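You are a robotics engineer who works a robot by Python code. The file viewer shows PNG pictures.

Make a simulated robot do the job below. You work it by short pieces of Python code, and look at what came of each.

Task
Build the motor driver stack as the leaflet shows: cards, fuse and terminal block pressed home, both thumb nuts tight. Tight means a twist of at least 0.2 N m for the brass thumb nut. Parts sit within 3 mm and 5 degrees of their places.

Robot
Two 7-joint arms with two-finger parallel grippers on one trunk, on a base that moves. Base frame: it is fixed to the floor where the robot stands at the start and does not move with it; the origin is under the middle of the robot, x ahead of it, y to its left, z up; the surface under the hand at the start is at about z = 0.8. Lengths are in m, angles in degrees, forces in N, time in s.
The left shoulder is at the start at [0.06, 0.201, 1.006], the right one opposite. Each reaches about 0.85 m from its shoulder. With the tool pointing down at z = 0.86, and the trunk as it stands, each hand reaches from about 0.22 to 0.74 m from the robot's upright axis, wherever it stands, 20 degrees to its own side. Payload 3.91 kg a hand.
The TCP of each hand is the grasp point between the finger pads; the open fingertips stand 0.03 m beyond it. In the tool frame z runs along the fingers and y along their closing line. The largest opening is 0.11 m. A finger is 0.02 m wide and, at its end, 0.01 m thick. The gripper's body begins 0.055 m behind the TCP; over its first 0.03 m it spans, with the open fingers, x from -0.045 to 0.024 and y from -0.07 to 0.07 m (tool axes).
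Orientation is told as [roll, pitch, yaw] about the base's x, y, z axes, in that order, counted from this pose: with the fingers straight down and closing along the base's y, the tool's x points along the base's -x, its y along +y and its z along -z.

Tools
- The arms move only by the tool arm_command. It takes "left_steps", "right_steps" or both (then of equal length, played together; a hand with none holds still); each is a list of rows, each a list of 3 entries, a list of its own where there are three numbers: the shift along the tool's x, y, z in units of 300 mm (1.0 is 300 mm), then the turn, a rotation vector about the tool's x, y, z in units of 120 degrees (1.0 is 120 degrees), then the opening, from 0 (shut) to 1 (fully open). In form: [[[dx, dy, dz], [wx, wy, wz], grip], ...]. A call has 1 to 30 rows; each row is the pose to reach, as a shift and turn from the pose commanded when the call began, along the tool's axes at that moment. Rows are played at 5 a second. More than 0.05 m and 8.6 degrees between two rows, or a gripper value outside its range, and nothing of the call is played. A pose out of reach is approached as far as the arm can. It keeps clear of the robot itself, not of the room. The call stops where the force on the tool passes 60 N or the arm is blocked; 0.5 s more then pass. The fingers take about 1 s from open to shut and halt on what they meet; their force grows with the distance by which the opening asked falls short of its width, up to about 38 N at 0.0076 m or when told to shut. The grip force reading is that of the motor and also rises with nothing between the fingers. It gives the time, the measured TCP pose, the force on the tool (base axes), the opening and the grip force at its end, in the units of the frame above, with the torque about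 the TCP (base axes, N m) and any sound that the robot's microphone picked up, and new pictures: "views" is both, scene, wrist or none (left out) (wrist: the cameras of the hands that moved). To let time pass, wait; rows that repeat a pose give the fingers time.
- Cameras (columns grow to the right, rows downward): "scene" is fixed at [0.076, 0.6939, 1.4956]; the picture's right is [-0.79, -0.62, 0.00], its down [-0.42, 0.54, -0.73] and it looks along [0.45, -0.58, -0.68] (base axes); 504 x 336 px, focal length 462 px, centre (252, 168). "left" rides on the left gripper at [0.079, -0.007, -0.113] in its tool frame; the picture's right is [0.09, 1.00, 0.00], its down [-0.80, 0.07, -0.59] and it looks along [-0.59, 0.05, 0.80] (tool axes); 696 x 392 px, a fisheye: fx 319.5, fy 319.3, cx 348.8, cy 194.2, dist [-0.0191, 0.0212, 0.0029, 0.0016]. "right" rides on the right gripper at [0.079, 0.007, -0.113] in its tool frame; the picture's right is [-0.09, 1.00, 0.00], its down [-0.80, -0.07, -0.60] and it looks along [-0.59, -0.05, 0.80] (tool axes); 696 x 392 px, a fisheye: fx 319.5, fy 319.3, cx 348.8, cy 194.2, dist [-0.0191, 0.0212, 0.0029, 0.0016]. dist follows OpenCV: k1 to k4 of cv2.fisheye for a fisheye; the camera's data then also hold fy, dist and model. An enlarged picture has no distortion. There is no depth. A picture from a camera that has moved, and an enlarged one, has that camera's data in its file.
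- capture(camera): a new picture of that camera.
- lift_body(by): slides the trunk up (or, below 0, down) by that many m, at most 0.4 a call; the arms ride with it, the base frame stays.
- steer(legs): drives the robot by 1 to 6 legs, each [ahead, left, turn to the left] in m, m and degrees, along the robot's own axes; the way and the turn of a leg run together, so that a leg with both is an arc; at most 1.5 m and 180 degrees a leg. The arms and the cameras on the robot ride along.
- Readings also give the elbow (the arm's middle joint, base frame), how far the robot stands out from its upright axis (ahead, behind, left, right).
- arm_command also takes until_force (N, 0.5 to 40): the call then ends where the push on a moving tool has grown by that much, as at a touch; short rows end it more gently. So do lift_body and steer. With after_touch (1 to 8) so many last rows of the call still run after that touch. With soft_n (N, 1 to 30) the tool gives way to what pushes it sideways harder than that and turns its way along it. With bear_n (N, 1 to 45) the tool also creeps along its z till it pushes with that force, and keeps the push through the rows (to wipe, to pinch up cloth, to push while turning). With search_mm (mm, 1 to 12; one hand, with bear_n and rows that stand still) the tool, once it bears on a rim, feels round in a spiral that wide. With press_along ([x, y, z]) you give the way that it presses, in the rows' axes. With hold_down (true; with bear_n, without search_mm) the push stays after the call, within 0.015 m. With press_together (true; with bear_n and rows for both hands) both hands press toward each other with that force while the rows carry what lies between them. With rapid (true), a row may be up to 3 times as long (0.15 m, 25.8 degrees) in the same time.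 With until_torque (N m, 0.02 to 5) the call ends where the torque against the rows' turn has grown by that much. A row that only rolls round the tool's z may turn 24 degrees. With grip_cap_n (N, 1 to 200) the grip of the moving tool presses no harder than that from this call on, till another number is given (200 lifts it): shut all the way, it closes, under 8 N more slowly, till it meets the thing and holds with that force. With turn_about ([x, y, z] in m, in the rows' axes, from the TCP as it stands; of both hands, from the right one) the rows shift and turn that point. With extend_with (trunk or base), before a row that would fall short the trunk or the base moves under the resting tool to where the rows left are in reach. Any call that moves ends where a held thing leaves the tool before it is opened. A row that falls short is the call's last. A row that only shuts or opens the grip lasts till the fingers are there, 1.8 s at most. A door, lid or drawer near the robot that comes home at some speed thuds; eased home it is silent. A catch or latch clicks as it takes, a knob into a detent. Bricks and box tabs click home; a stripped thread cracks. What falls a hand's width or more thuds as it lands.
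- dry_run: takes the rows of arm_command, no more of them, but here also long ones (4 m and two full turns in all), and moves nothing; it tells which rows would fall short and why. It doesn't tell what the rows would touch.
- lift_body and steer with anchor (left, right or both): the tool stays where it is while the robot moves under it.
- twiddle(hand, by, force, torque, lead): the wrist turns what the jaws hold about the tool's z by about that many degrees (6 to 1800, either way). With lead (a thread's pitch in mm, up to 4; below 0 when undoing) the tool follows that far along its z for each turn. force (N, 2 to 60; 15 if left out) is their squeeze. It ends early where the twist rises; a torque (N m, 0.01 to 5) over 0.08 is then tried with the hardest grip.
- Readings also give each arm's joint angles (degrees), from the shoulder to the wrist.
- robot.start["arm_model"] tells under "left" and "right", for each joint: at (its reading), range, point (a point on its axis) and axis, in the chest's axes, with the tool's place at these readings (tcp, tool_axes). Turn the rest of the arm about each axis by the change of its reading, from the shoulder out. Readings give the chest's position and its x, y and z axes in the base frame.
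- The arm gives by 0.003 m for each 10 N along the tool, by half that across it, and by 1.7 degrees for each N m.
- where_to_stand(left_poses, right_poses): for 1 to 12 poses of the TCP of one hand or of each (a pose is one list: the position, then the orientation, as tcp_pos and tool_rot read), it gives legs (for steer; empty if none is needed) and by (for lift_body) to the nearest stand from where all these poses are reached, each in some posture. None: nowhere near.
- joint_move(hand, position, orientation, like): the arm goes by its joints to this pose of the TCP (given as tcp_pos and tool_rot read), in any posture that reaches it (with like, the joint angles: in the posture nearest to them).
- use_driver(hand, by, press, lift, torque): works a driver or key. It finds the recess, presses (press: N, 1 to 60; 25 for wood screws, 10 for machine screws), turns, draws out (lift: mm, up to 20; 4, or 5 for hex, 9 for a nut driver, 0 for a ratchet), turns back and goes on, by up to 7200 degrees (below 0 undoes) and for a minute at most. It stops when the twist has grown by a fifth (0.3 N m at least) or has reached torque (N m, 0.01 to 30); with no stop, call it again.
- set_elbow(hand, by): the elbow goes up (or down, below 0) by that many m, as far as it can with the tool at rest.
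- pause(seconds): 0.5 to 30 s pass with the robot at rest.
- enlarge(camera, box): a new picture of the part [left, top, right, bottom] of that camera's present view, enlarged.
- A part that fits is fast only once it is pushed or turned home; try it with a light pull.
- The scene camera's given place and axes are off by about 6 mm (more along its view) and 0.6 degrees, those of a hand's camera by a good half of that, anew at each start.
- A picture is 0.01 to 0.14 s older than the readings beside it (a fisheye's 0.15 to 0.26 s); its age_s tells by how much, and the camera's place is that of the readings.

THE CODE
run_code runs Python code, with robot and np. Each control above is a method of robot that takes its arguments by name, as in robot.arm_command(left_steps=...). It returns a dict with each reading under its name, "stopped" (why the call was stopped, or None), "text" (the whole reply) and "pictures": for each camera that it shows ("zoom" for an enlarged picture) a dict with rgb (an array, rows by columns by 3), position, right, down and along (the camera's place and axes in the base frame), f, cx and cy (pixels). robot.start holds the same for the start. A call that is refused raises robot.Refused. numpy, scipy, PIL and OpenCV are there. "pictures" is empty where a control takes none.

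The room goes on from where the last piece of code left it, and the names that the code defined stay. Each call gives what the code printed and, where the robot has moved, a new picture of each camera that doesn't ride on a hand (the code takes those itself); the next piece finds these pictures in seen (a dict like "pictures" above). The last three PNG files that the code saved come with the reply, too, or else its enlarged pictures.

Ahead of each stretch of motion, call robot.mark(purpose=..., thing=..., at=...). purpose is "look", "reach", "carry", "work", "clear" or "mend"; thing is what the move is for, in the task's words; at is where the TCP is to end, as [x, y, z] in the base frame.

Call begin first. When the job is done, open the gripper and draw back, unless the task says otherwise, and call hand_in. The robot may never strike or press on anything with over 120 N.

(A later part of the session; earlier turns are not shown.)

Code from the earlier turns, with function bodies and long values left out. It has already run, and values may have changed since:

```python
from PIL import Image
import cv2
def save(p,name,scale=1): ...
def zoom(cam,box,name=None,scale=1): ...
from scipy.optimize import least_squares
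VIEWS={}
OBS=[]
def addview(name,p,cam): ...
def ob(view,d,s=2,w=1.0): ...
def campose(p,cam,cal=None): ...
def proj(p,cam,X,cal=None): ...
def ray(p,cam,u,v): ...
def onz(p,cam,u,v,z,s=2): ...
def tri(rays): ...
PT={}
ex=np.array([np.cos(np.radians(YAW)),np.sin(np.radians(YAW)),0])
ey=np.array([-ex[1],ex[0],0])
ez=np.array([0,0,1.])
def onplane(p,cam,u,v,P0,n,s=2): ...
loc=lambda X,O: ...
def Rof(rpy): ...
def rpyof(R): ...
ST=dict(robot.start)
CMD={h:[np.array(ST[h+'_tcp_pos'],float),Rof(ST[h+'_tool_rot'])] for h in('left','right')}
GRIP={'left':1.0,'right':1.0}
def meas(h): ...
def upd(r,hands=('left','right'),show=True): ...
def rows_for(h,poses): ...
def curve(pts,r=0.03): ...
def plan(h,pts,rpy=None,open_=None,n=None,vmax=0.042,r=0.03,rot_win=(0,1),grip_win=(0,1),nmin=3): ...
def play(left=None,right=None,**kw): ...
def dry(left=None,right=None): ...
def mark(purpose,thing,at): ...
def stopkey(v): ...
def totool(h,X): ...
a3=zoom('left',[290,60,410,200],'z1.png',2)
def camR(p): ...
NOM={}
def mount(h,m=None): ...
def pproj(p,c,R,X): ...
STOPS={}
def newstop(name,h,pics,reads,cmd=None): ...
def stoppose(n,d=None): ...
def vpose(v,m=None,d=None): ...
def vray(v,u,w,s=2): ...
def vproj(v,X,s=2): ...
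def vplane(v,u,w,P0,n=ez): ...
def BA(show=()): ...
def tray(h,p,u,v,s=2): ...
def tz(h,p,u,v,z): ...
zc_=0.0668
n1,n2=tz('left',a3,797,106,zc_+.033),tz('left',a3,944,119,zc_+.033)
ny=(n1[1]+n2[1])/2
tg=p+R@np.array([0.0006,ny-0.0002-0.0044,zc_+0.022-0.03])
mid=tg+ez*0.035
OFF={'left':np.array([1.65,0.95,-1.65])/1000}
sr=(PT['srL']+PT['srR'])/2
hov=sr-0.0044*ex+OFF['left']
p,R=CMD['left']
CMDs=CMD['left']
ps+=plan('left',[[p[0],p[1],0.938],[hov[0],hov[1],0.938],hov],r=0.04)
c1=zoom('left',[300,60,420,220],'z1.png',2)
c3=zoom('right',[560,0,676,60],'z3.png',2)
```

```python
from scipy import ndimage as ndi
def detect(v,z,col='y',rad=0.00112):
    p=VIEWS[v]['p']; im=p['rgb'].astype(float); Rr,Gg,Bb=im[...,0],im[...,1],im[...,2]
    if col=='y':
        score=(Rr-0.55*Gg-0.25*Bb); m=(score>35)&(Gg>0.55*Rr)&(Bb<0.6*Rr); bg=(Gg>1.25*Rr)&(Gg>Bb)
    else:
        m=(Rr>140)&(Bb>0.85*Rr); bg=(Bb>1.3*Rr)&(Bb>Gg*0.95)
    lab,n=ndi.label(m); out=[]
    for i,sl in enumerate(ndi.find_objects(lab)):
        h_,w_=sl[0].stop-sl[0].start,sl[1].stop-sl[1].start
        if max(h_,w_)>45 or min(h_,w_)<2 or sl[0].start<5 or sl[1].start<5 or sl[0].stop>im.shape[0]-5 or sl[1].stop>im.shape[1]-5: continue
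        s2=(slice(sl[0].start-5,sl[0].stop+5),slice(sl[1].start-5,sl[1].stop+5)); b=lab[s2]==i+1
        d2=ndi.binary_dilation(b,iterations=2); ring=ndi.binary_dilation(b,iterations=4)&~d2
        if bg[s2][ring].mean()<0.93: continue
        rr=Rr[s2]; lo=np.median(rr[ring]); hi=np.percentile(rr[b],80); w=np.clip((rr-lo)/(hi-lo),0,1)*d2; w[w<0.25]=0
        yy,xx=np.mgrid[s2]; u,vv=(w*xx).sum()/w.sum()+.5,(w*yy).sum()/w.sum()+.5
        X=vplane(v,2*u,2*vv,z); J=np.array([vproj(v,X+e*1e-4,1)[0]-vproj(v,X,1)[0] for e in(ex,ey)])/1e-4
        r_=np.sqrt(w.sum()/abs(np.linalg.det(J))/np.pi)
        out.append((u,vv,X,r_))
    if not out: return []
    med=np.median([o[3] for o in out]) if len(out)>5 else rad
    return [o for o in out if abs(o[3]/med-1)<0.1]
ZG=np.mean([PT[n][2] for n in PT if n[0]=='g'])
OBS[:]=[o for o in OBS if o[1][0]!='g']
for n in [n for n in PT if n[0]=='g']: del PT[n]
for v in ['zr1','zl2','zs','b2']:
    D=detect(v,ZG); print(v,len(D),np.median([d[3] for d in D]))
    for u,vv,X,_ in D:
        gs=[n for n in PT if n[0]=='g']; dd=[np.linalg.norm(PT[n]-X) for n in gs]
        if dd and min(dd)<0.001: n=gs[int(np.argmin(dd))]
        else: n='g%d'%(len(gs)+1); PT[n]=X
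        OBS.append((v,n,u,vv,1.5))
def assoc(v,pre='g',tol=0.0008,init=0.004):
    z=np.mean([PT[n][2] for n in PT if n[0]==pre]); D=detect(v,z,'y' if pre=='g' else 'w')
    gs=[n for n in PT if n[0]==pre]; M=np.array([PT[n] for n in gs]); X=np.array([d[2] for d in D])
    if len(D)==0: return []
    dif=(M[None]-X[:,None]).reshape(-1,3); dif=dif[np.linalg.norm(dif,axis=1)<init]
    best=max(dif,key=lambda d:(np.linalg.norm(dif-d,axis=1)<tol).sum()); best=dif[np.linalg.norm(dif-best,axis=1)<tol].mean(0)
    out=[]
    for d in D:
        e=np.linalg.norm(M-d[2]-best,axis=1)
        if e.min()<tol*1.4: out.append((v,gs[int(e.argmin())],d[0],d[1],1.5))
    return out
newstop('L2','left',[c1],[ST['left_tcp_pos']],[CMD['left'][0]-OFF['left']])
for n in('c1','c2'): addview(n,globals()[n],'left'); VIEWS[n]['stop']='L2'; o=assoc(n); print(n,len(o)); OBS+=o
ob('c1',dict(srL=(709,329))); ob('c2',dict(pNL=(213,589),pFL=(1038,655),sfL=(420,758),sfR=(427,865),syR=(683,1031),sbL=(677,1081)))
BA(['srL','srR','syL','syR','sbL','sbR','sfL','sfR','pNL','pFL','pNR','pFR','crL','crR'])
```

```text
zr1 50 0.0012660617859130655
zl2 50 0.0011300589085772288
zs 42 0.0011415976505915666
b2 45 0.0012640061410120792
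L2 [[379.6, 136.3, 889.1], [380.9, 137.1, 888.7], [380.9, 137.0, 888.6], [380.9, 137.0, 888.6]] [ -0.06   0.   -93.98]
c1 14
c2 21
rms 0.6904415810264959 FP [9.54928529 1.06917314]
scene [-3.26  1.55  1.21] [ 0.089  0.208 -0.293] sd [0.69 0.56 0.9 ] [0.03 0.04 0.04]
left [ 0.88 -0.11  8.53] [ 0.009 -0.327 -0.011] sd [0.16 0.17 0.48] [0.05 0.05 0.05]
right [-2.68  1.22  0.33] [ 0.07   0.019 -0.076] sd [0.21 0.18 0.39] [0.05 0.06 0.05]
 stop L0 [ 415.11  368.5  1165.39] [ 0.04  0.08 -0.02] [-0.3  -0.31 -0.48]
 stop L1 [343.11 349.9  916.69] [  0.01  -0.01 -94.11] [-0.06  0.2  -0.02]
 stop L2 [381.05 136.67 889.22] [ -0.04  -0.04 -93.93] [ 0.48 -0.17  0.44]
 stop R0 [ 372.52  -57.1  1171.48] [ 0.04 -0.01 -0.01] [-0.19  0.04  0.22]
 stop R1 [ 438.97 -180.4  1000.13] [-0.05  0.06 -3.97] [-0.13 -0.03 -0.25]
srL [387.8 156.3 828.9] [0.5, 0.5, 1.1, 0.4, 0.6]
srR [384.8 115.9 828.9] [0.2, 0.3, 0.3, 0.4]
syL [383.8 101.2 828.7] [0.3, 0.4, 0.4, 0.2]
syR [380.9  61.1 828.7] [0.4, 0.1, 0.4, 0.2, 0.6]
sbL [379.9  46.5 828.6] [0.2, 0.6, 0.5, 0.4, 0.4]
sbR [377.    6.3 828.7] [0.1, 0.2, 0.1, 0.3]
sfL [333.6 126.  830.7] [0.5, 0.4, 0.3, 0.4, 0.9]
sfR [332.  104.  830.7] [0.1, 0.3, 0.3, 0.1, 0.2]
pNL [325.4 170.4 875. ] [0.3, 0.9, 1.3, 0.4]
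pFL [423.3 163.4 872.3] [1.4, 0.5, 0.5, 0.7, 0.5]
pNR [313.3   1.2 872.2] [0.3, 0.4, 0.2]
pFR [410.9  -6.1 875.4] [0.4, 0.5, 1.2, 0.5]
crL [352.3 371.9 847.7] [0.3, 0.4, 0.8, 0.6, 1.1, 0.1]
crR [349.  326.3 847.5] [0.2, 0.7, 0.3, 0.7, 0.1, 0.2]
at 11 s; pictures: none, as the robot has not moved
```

```python
addview('c3',c3,'right'); VIEWS['c3']['stop']='R1'
p,R=stoppose('L2'); sr=(PT['srL']+PT['srR'])/2
YAW=-np.degrees(np.arctan2(*(PT['srL']-PT['sbR'])[:2])); print('yaw',YAW)
ex=np.array([np.cos(np.radians(YAW)),np.sin(np.radians(YAW)),0]); ey=np.array([-ex[1],ex[0],0]); E=np.array([ex,ey,ez])
print('card len',np.linalg.norm(PT['crL']-PT['crR']),np.linalg.norm(PT['cyL']-PT['cyR']),np.linalg.norm(PT['cbL']-PT['cbR']))
for zt_ in (0.009,0.0103,0.012):
    A,B=vplane('c1',724,610,p[2]-zt_),vplane('c1',633,1332,p[2]-zt_); print(zt_,loc(A,sr),loc(B,sr),np.linalg.norm(A-B))
A=vplane('c1',724,610,p[2]-.0103)
print('shoulder',loc(vplane('c1',699,378,A,ey),sr))
print('top L tri',loc(tri([vray('c1',724,610),vray('c3',1181,1063)]),sr))
print('slot end in c1',loc(vplane('c1',694,328,sr[2]),sr),loc(vplane('c1',724,330,sr[2]),sr))
c4=zoom('scene',[270,165,354,221],'z1.png',2); addview('c4',c4,'scene')
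print('tab from right',loc(vplane('c3',732,1107,sr-ey*0.0195,ey),sr))
```

```text
yaw -4.133281302832301
card len 0.04578082796442229 0.045768007525435306 0.04559974665734321
0.009 [-1.1 23.7 51.3] [ -1.  -21.2  51.3] 0.044896572062841505
0.0103 [-1.  23.2 50. ] [ -0.9 -22.2  50. ] 0.04540400222018404
0.012 [-0.9 22.4 48.3] [ -0.8 -23.7  48.3] 0.046067564733631945
shoulder [-1.4 23.2 17.8]
top L tri [-0.8 23.  49.6]
slot end in c1 [-0.9 20.2  0. ] [ 1.1 20.3  0. ]
tab from right [ -0.6 -19.5   9.3]
at 11 s; pictures: z1.png
```

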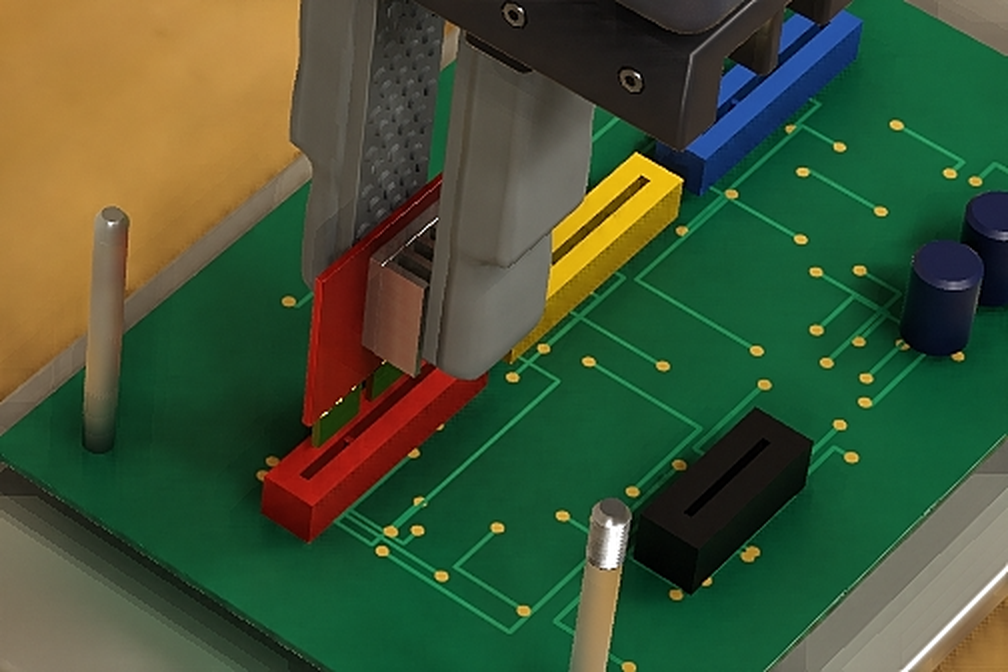

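```python
def pnp(v,obs=None,prior=(0.002,0.002),ret=False):
    obs=assoc(v) if obs is None else obs
    X=np.array([PT[o[1]] for o in obs]); uv=np.array([o[2:4] for o in obs])
    e=vproj(v,X,1)-uv; return len(obs),np.round(e.mean(0),2),np.round(e.std(0),2)
print(pnp('c4'),pnp('c3'),pnp('c1'))
print('top',loc(tri([vray('c1',724,610),vray('c4',319,281)]),sr),'shoulder',loc(tri([vray('c1',699.5,378),vray('c4',307,426)]),sr))
print('tab',loc(vplane('c4',316,447,sr-ex*.0014,ex),sr),'notch',loc(vplane('c4',358,413,sr-ex*.0022,ex),sr),loc(vplane('c4',371,402,sr-ex*.0022,ex),sr),'key',loc(vplane('c4',349,439,sr[2]),sr))
c5=zoom('left',[320,50,400,150]); addview('c5',c5,'left'); VIEWS['c5']['stop']='L2'
def crop(p,box,name,k=4):
    im=Image.fromarray(p['rgb']).crop([b//2 for b in box]); im.resize((im.width*k,im.height*k),Image.BICUBIC).save(name)
save(c5,'z1.png',2)
```

```text
(33, array([-0.02, -0.01]), array([0.04, 0.05])) (47, array([ 0.38, -1.15]), array([0.24, 0.21])) (14, array([0.07, 0.02]), array([0.07, 0.05]))
top [-0.6 22.2 47.3] shoulder [-1.  22.1 14.3]
tab [-1.4 19.7  7.8] notch [-2.2  9.8  8.6] [-2.2  6.3  8.5] key [-0.2  8.6  0. ]
at 11 s; pictures: z1.png
```

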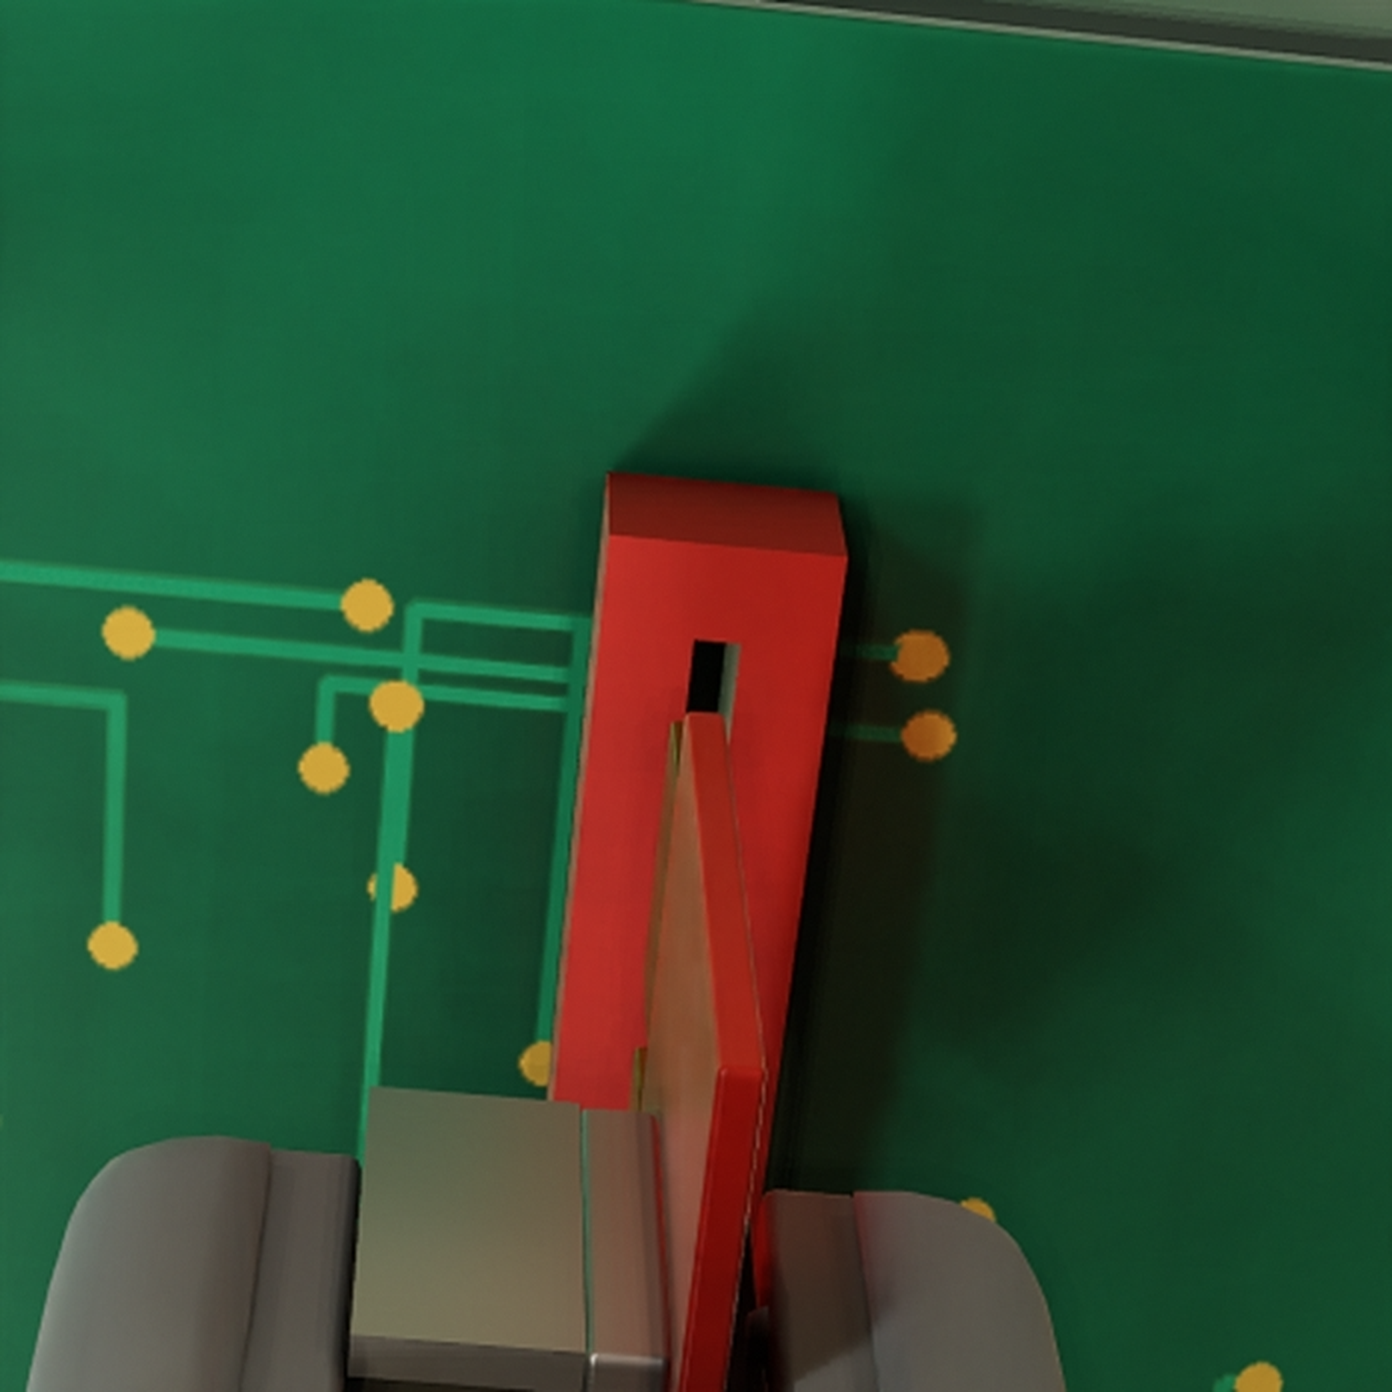

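```python
def rel(h,d,n=2,**kw):
    p,R=CMD[h]; return play(**{h:plan(h,[p+np.array(d)],n=n)},**kw)
def look(name,h,box,save_=None,pre='g',stop=None):
    p=zoom(h,box,save_,2); addview(name,p,h)
    if h!='scene':
        if stop: VIEWS[name]['stop']=stop
        else:
            Rt=camR(p)@NOM[h][1].T
            STOPS[name]=dict(h=h,p=(p['position']-Rt@NOM[h][0]+meas(h)[0])/2,R=Rt,sp=0.0008,d=np.zeros(6)); VIEWS[name]['stop']=name
    return p
def fixstop(views,pre='g',extra=(),init=0.004):
    s=VIEWS[views[0]]['stop']; obs=sum([assoc(v,pre,init=init) for v in views],[]) if pre else []
    obs+= [(v,n,u/2,w/2,1.0) for v,n,u,w in extra]
    def res(d):
        out=[(pproj(VIEWS[o[0]]['p'],*vpose(o[0],None,d),PT[o[1]])[0]-o[2:4])*o[4]/0.3 for o in obs]
        return np.concatenate(out+[d/np.array([.001]*3+[.001]*3)])
    q=least_squares(res,np.zeros(6),x_scale=1e-3,loss='soft_l1'); STOPS[s]['d']=q.x
    h=STOPS[s]['h']; p,R=stoppose(s)
    print(s,len(obs),'rms %.2f'%np.sqrt(np.mean(q.fun**2)),'tcp',np.round(p*1000,2),np.round(rpyof(R),2),'cmd-true',np.round((CMD[h][0]-p)*1000,2))
    return p,R
mark('carry','red card',CMD['left'][0]+ex*.0013-ez*.021)
rel('left',ex*0.0013-ez*0.0065)
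look('d1','left',[320,50,400,150],'z1.png'); look('d2','left',[200,20,500,240],stop='d1'); fixstop(['d1','d2'])
look('d3','scene',[270,165,354,221]); crop(VIEWS['d3']['p'],[220,240,520,560],'z2.png',8)
```

```text
t 11.7 stopped: None
left [381.7 136.9 883.6] [-0.1, 0.0, -94.1] F [-0.1, 0.0, -0.5] T [0.0, 0.01, -0.02] open 0.0135 ff 38.4 | meas-cmd [-2.1 -0.9  3.1]
  > left joints allow a turn about the tool's z of: [150.0, -310.0]
d1 27 rms 0.44 tcp [381.83 136.59 884.28] [ -0.05   0.03 -94.04] cmd-true [ 2.    1.24 -3.78]
at 12 s; pictures: scene, z1.png, z2.png
```

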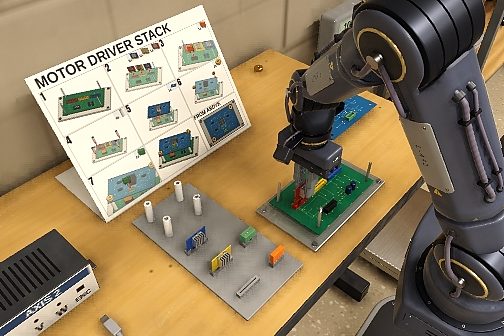

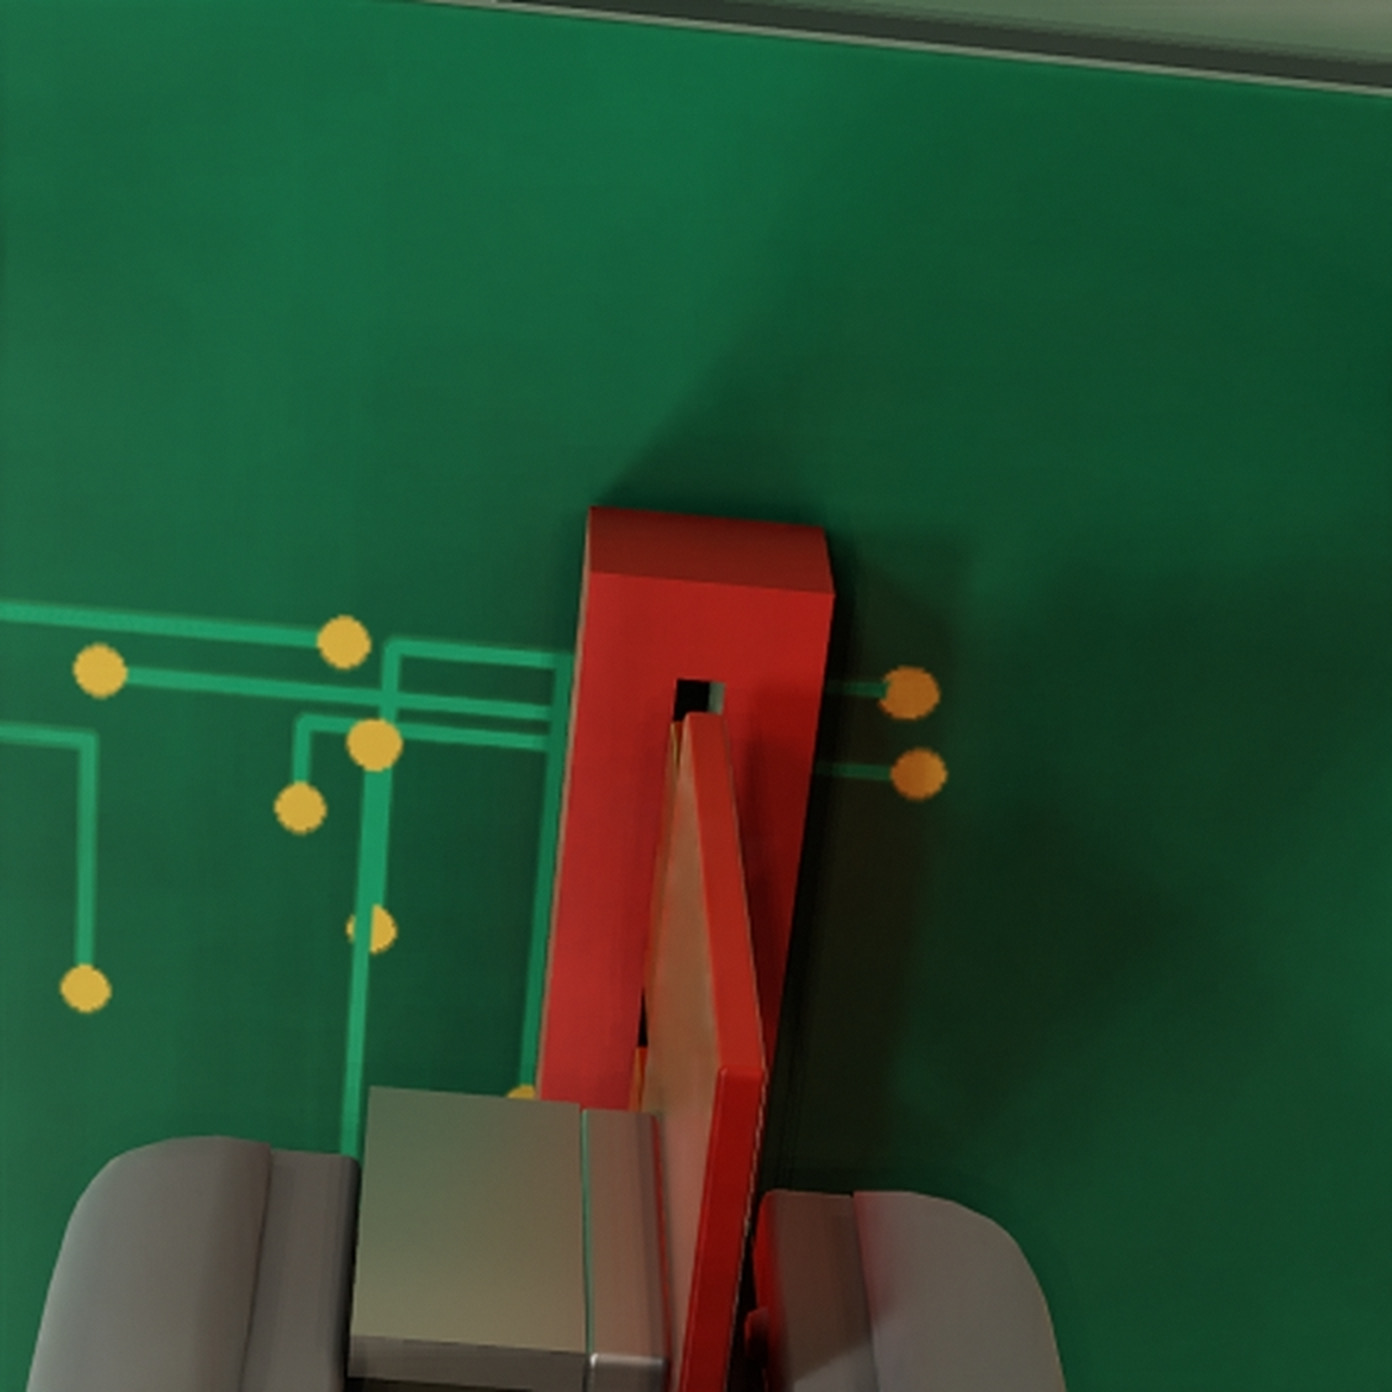

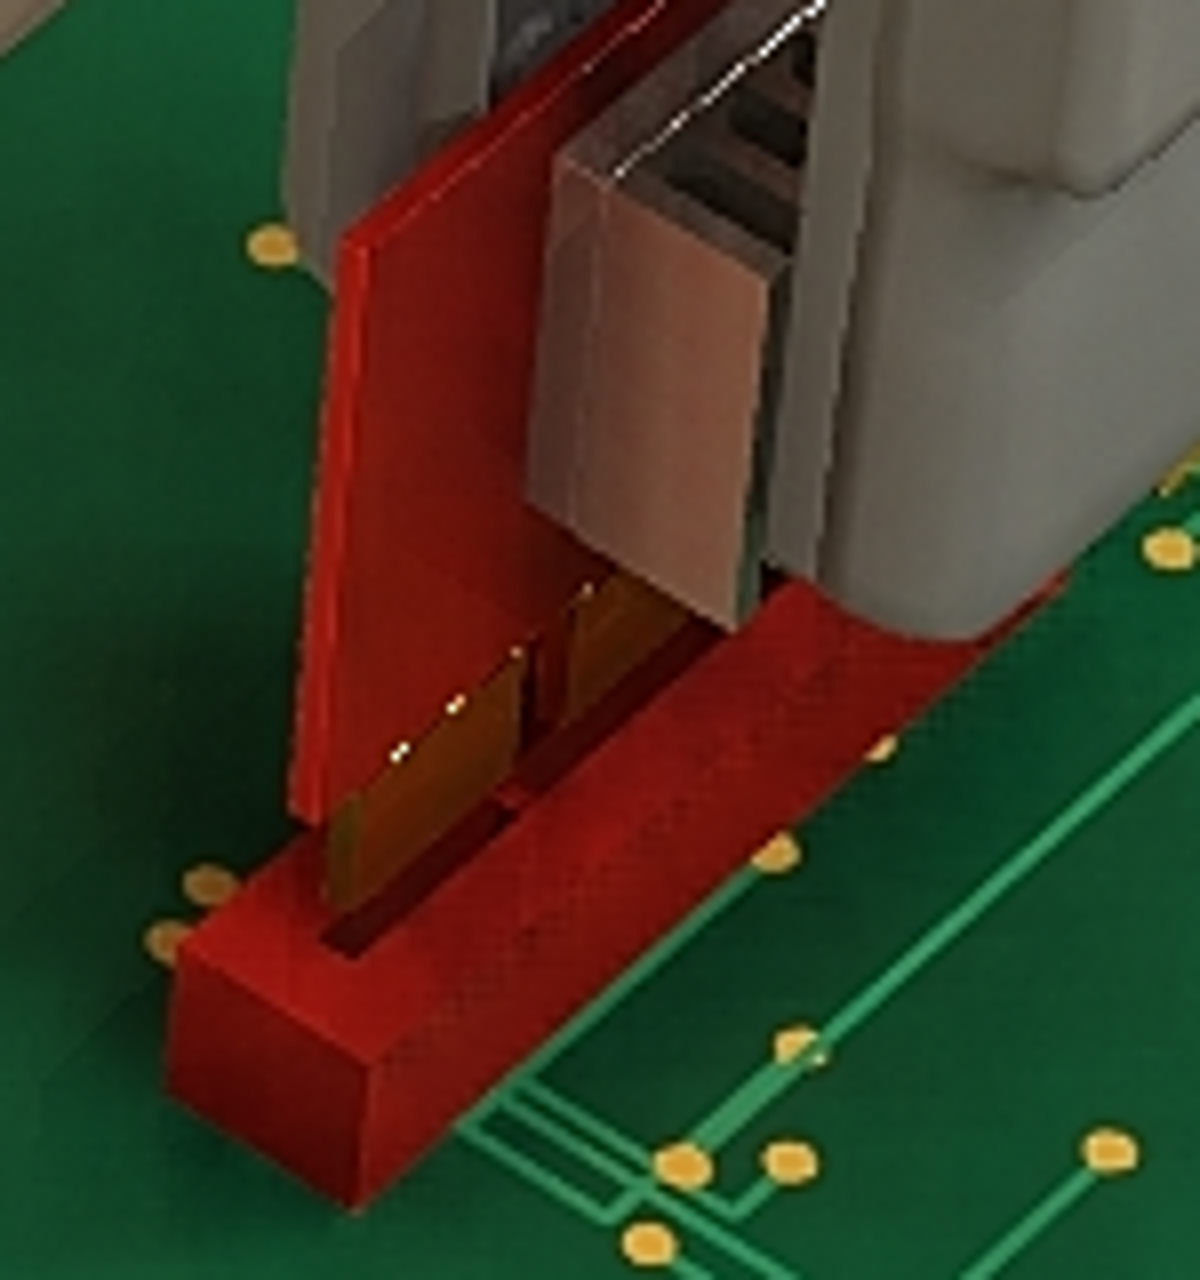

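```python
look('d1','left',[320,50,400,150]); look('d2','left',[200,20,500,240],stop='d1'); fixstop(['d1','d2'])
print(VIEWS['d1']['p']['position'],VIEWS['d1']['p']['age_s'])
for n,uv,z in [('shoulder',(706,713),None)]:
    p,R=stoppose('d1'); print(loc(vplane('d1',706,713,p[2]-.0113-.032),sr))
print('tab corner',loc(vplane('d1',671,722,p[2]-.0113-.040),sr))
```

```text
d1 27 rms 0.44 tcp [381.82 136.59 884.28] [ -0.05   0.03 -94.04] cmd-true [ 2.    1.24 -3.78]
[0.3808 0.2156 0.9963] 0.213
[-0.4 23.1 12.1]
tab corner [-1.2 19.8  4.1]
at 12 s; pictures: 060_zoom.png, 061_zoom.png
```

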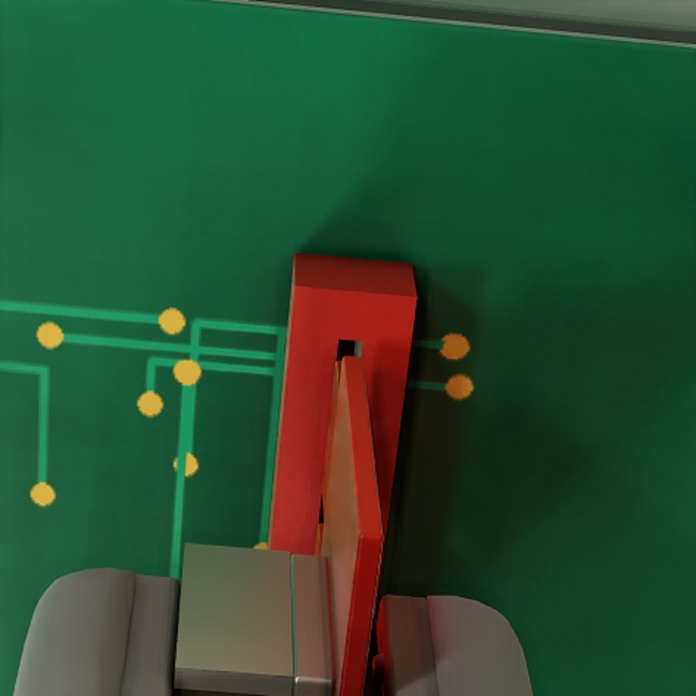

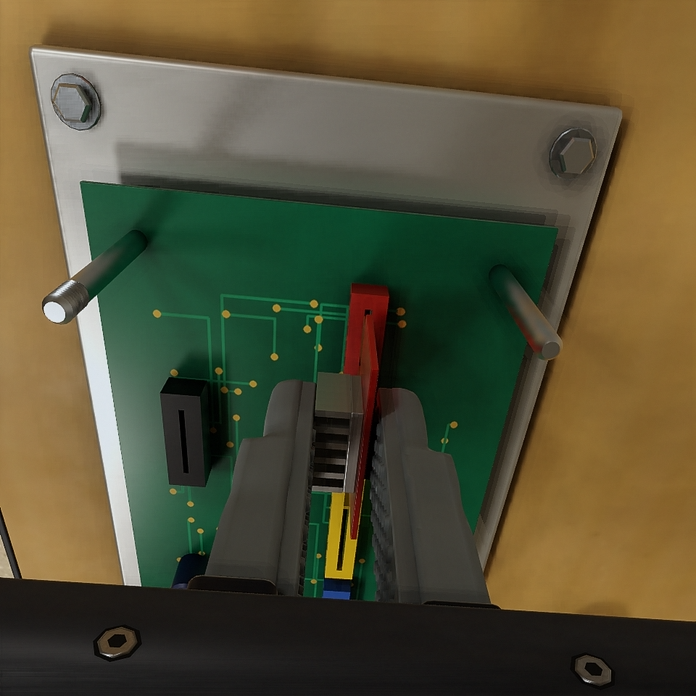

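```python
def settle(t=0.5):
    r=robot.pause(seconds=t); upd(r,show=False); return r
settle()
look('d1','left',[320,50,400,150],'z1.png'); look('d2','left',[200,20,500,240],stop='d1'); p,R=fixstop(['d1','d2'])
print(loc(vplane('d1',706,713,p[2]-.0113-.032),sr),'tab corner',loc(vplane('d1',671,722,p[2]-.0113-.040),sr))
look('d3','scene',[270,165,354,221]); crop(VIEWS['d3']['p'],[220,240,520,560],'z2.png',8)
```

```text
d1 26 rms 0.52 tcp [382.4  136.68 882.12] [ -0.03   0.02 -94.01] cmd-true [ 1.42  1.15 -1.62]
[ 0.2 23.2  9.9] tab corner [-0.6 20.   1.9]
at 12 s; pictures: scene, z1.png, z2.png
```

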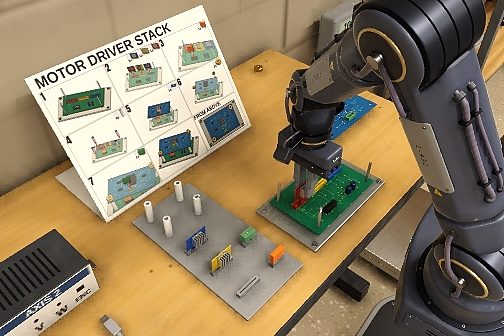

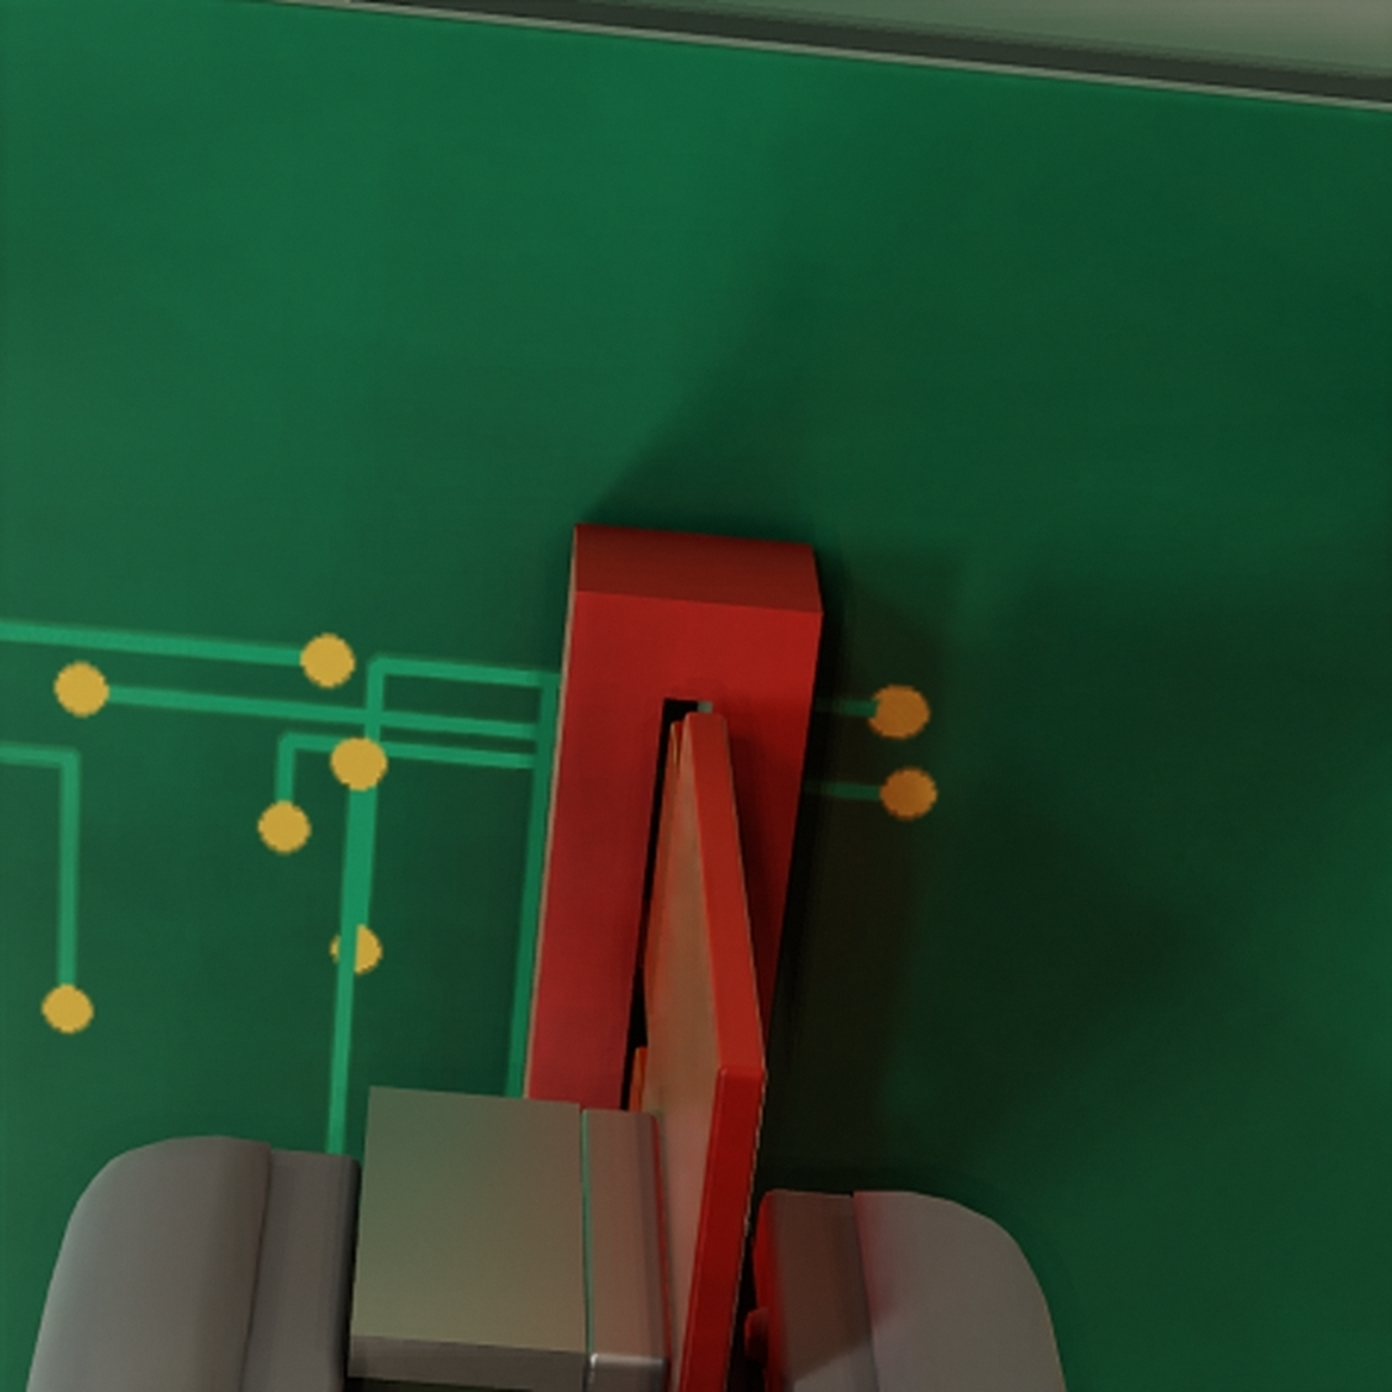

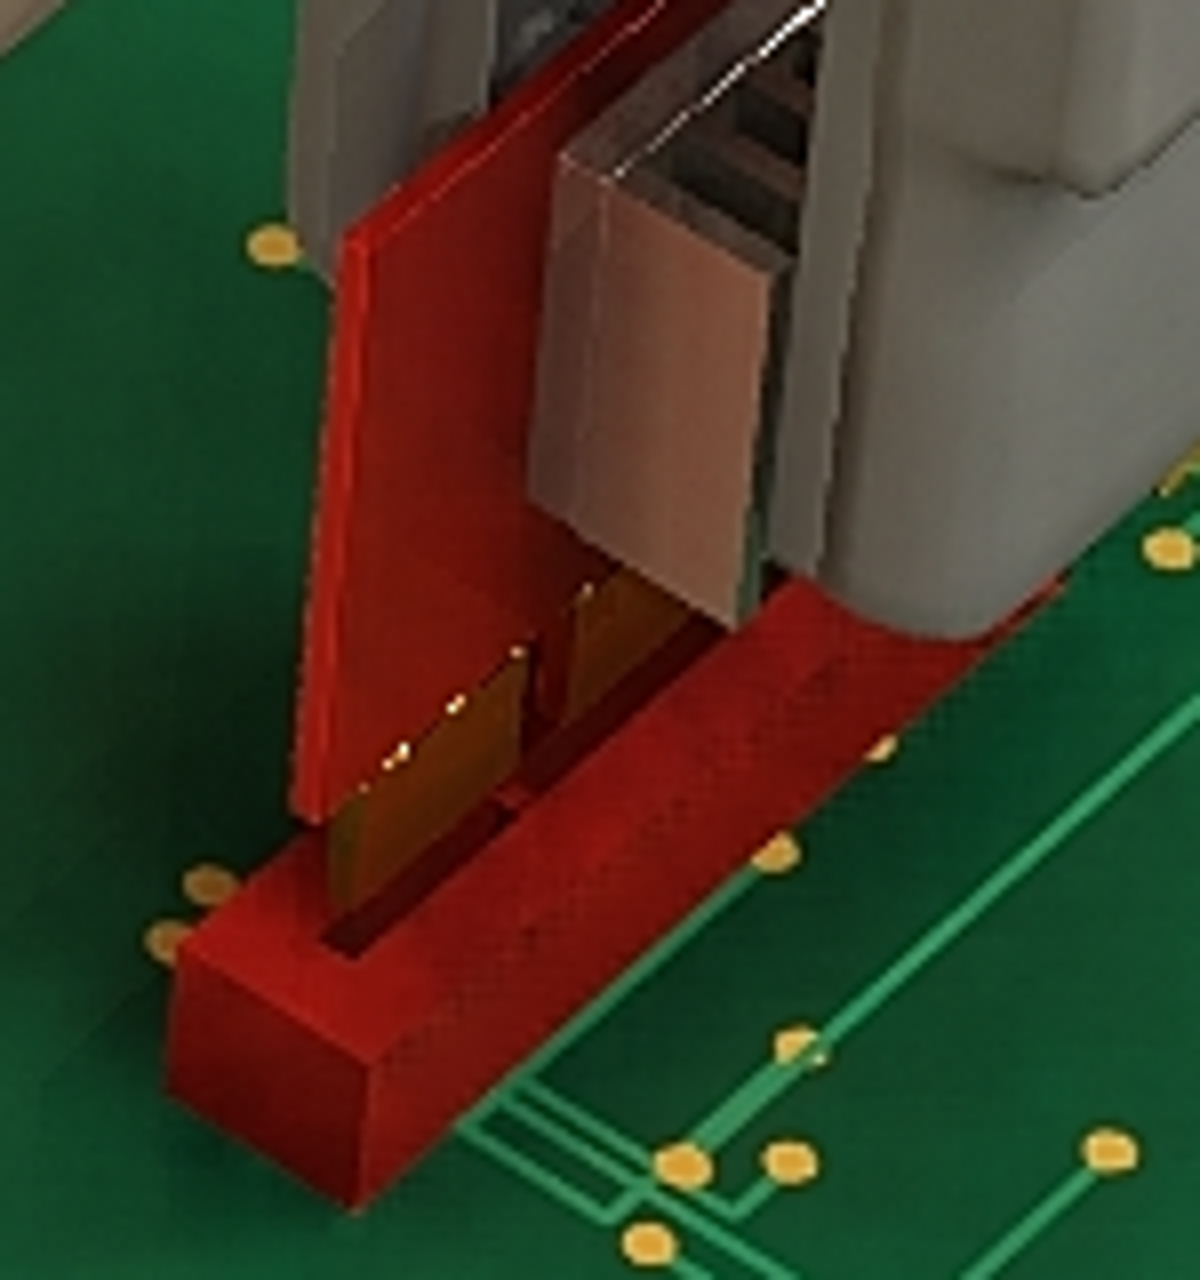

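```python
p,R=CMD['left']; TRUE=np.array(stoppose('d1')[0])
mark('work','red card',p-ez*0.010)
ps=[(p-ex*0.0001-ez*d,R,0.0) for d in np.arange(0.002,0.0131,0.002)]
r=play(ps,until_force=8)
settle()
look('d1','left',[320,50,400,150]); look('d2','left',[200,20,500,240],stop='d1'); p,R=fixstop(['d1','d2'])
look('d3','scene',[270,165,354,221]); crop(VIEWS['d3']['p'],[220,240,520,560],'z2.png',6)
print(ST['left_mean force'])
```

```text
t 14.2 stopped: stopped in row 6 (left hand): the force on the tool changed by as much as was asked; the commanded pose now lies on the row's line, as far along as the tool got
left [382.1 135.6 872.5] [0.0, 0.0, -94.1] F [-2.8, 1.6, 2.2] T [-0.03, -0.06, 0.02] open 0.0135 ff 38.0 | meas-cmd [0. 0. 0.]
  > left joints allow a turn about the tool's z of: [150.0, -310.0]
  > heard: snap
  > stopped in row 6 (left hand): the force on the tool changed by as much as was asked; the commanded pose now lies on the row's line, as far along as the tool got
d1 25 rms 0.52 tcp [382.16 136.37 872.07] [  0.06  -0.01 -94.05] cmd-true [-0.06 -0.77  0.43]
[-3.25, 0.93, 2.51]
at 15 s; pictures: scene, z2.png
```

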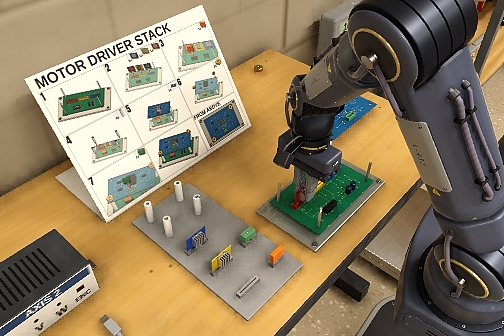

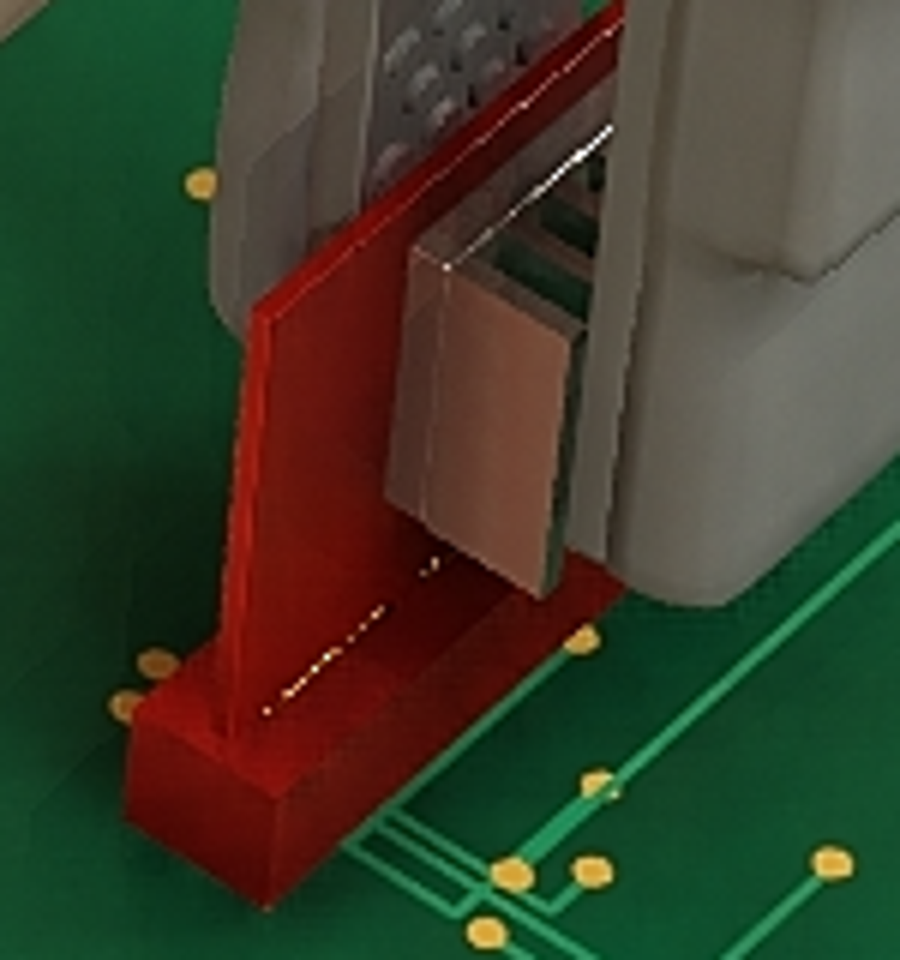

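```python
def chain(h,*segs):
    """segs: callables giving pose lists, each planned from the end of the last"""
    c0,g0=CMD[h],GRIP[h]; out=[]
    for s in segs:
        out+=s(); CMD[h]=[out[-1][0],out[-1][1]]; GRIP[h]=out[-1][2]
    CMD[h],GRIP[h]=c0,g0; return out
def hold(h,open_): return [(CMD[h][0],CMD[h][1],open_/0.11)]
CMD['left']=[p+np.array([0.0004,-0.0001,-0.0006]),R]   # vision pose plus the give under the present load
RC=Rof([0,0,YAW-90])
def card_grasp(c): return (PT['c%sL'%c]+PT['c%sR'%c])/2-ex*0.0018+ez*0.0103
print(card_grasp('r'),card_grasp('y'),card_grasp('b'))
def release_and_fetch(thing_done,thing,tg,zc=0.925,open1=0.032,open2=0.032,Rt=RC,h='left'):
    p=CMD[h][0]
    mark('clear',thing_done,[p[0],p[1],zc])
    play(**{h:hold(h,open1)})
    mark('reach',thing,tg)
    ps=chain(h,lambda:plan(h,[[p[0],p[1],zc+0.008],[tg[0],tg[1],zc+0.008],tg],Rt,open2,r=0.028,rot_win=(.2,.8),grip_win=(.2,.7),vmax=0.036),lambda:hold(h,0))
    return play(**{h:ps})
r=release_and_fetch('red card','yellow card',card_grasp('y'))
look('e1','left',[300,60,420,220],'z1.png');
```

```text
[0.34884338 0.34922553 0.85787668] [0.41359144 0.34450575 0.85801733] [0.47841935 0.33986609 0.85770043]
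t 16.2 stopped: None
left [382.6 135.7 872.7] [-0.1, 0.0, -94.1] F [-0.5, -0.7, -0.6] T [0.02, -0.02, 0.03] open 0.0315 ff 0.0 | meas-cmd [ 0.  -0.6  1.2]
  > left joints allow a turn about the tool's z of: [150.0, -310.0]
t 19.8 stopped: None
left [413.4 344.2 858. ] [-0.1, 0.0, -94.1] F [1.6, -0.7, 0.4] T [-0.01, -0.04, 0.03] open 0.0136 ff 38.2 | meas-cmd [-0.2 -0.3 -0. ]
  > left joints allow a turn about the tool's z of: [90.0, -340.0]
at 20 s; pictures: scene, z1.png
```

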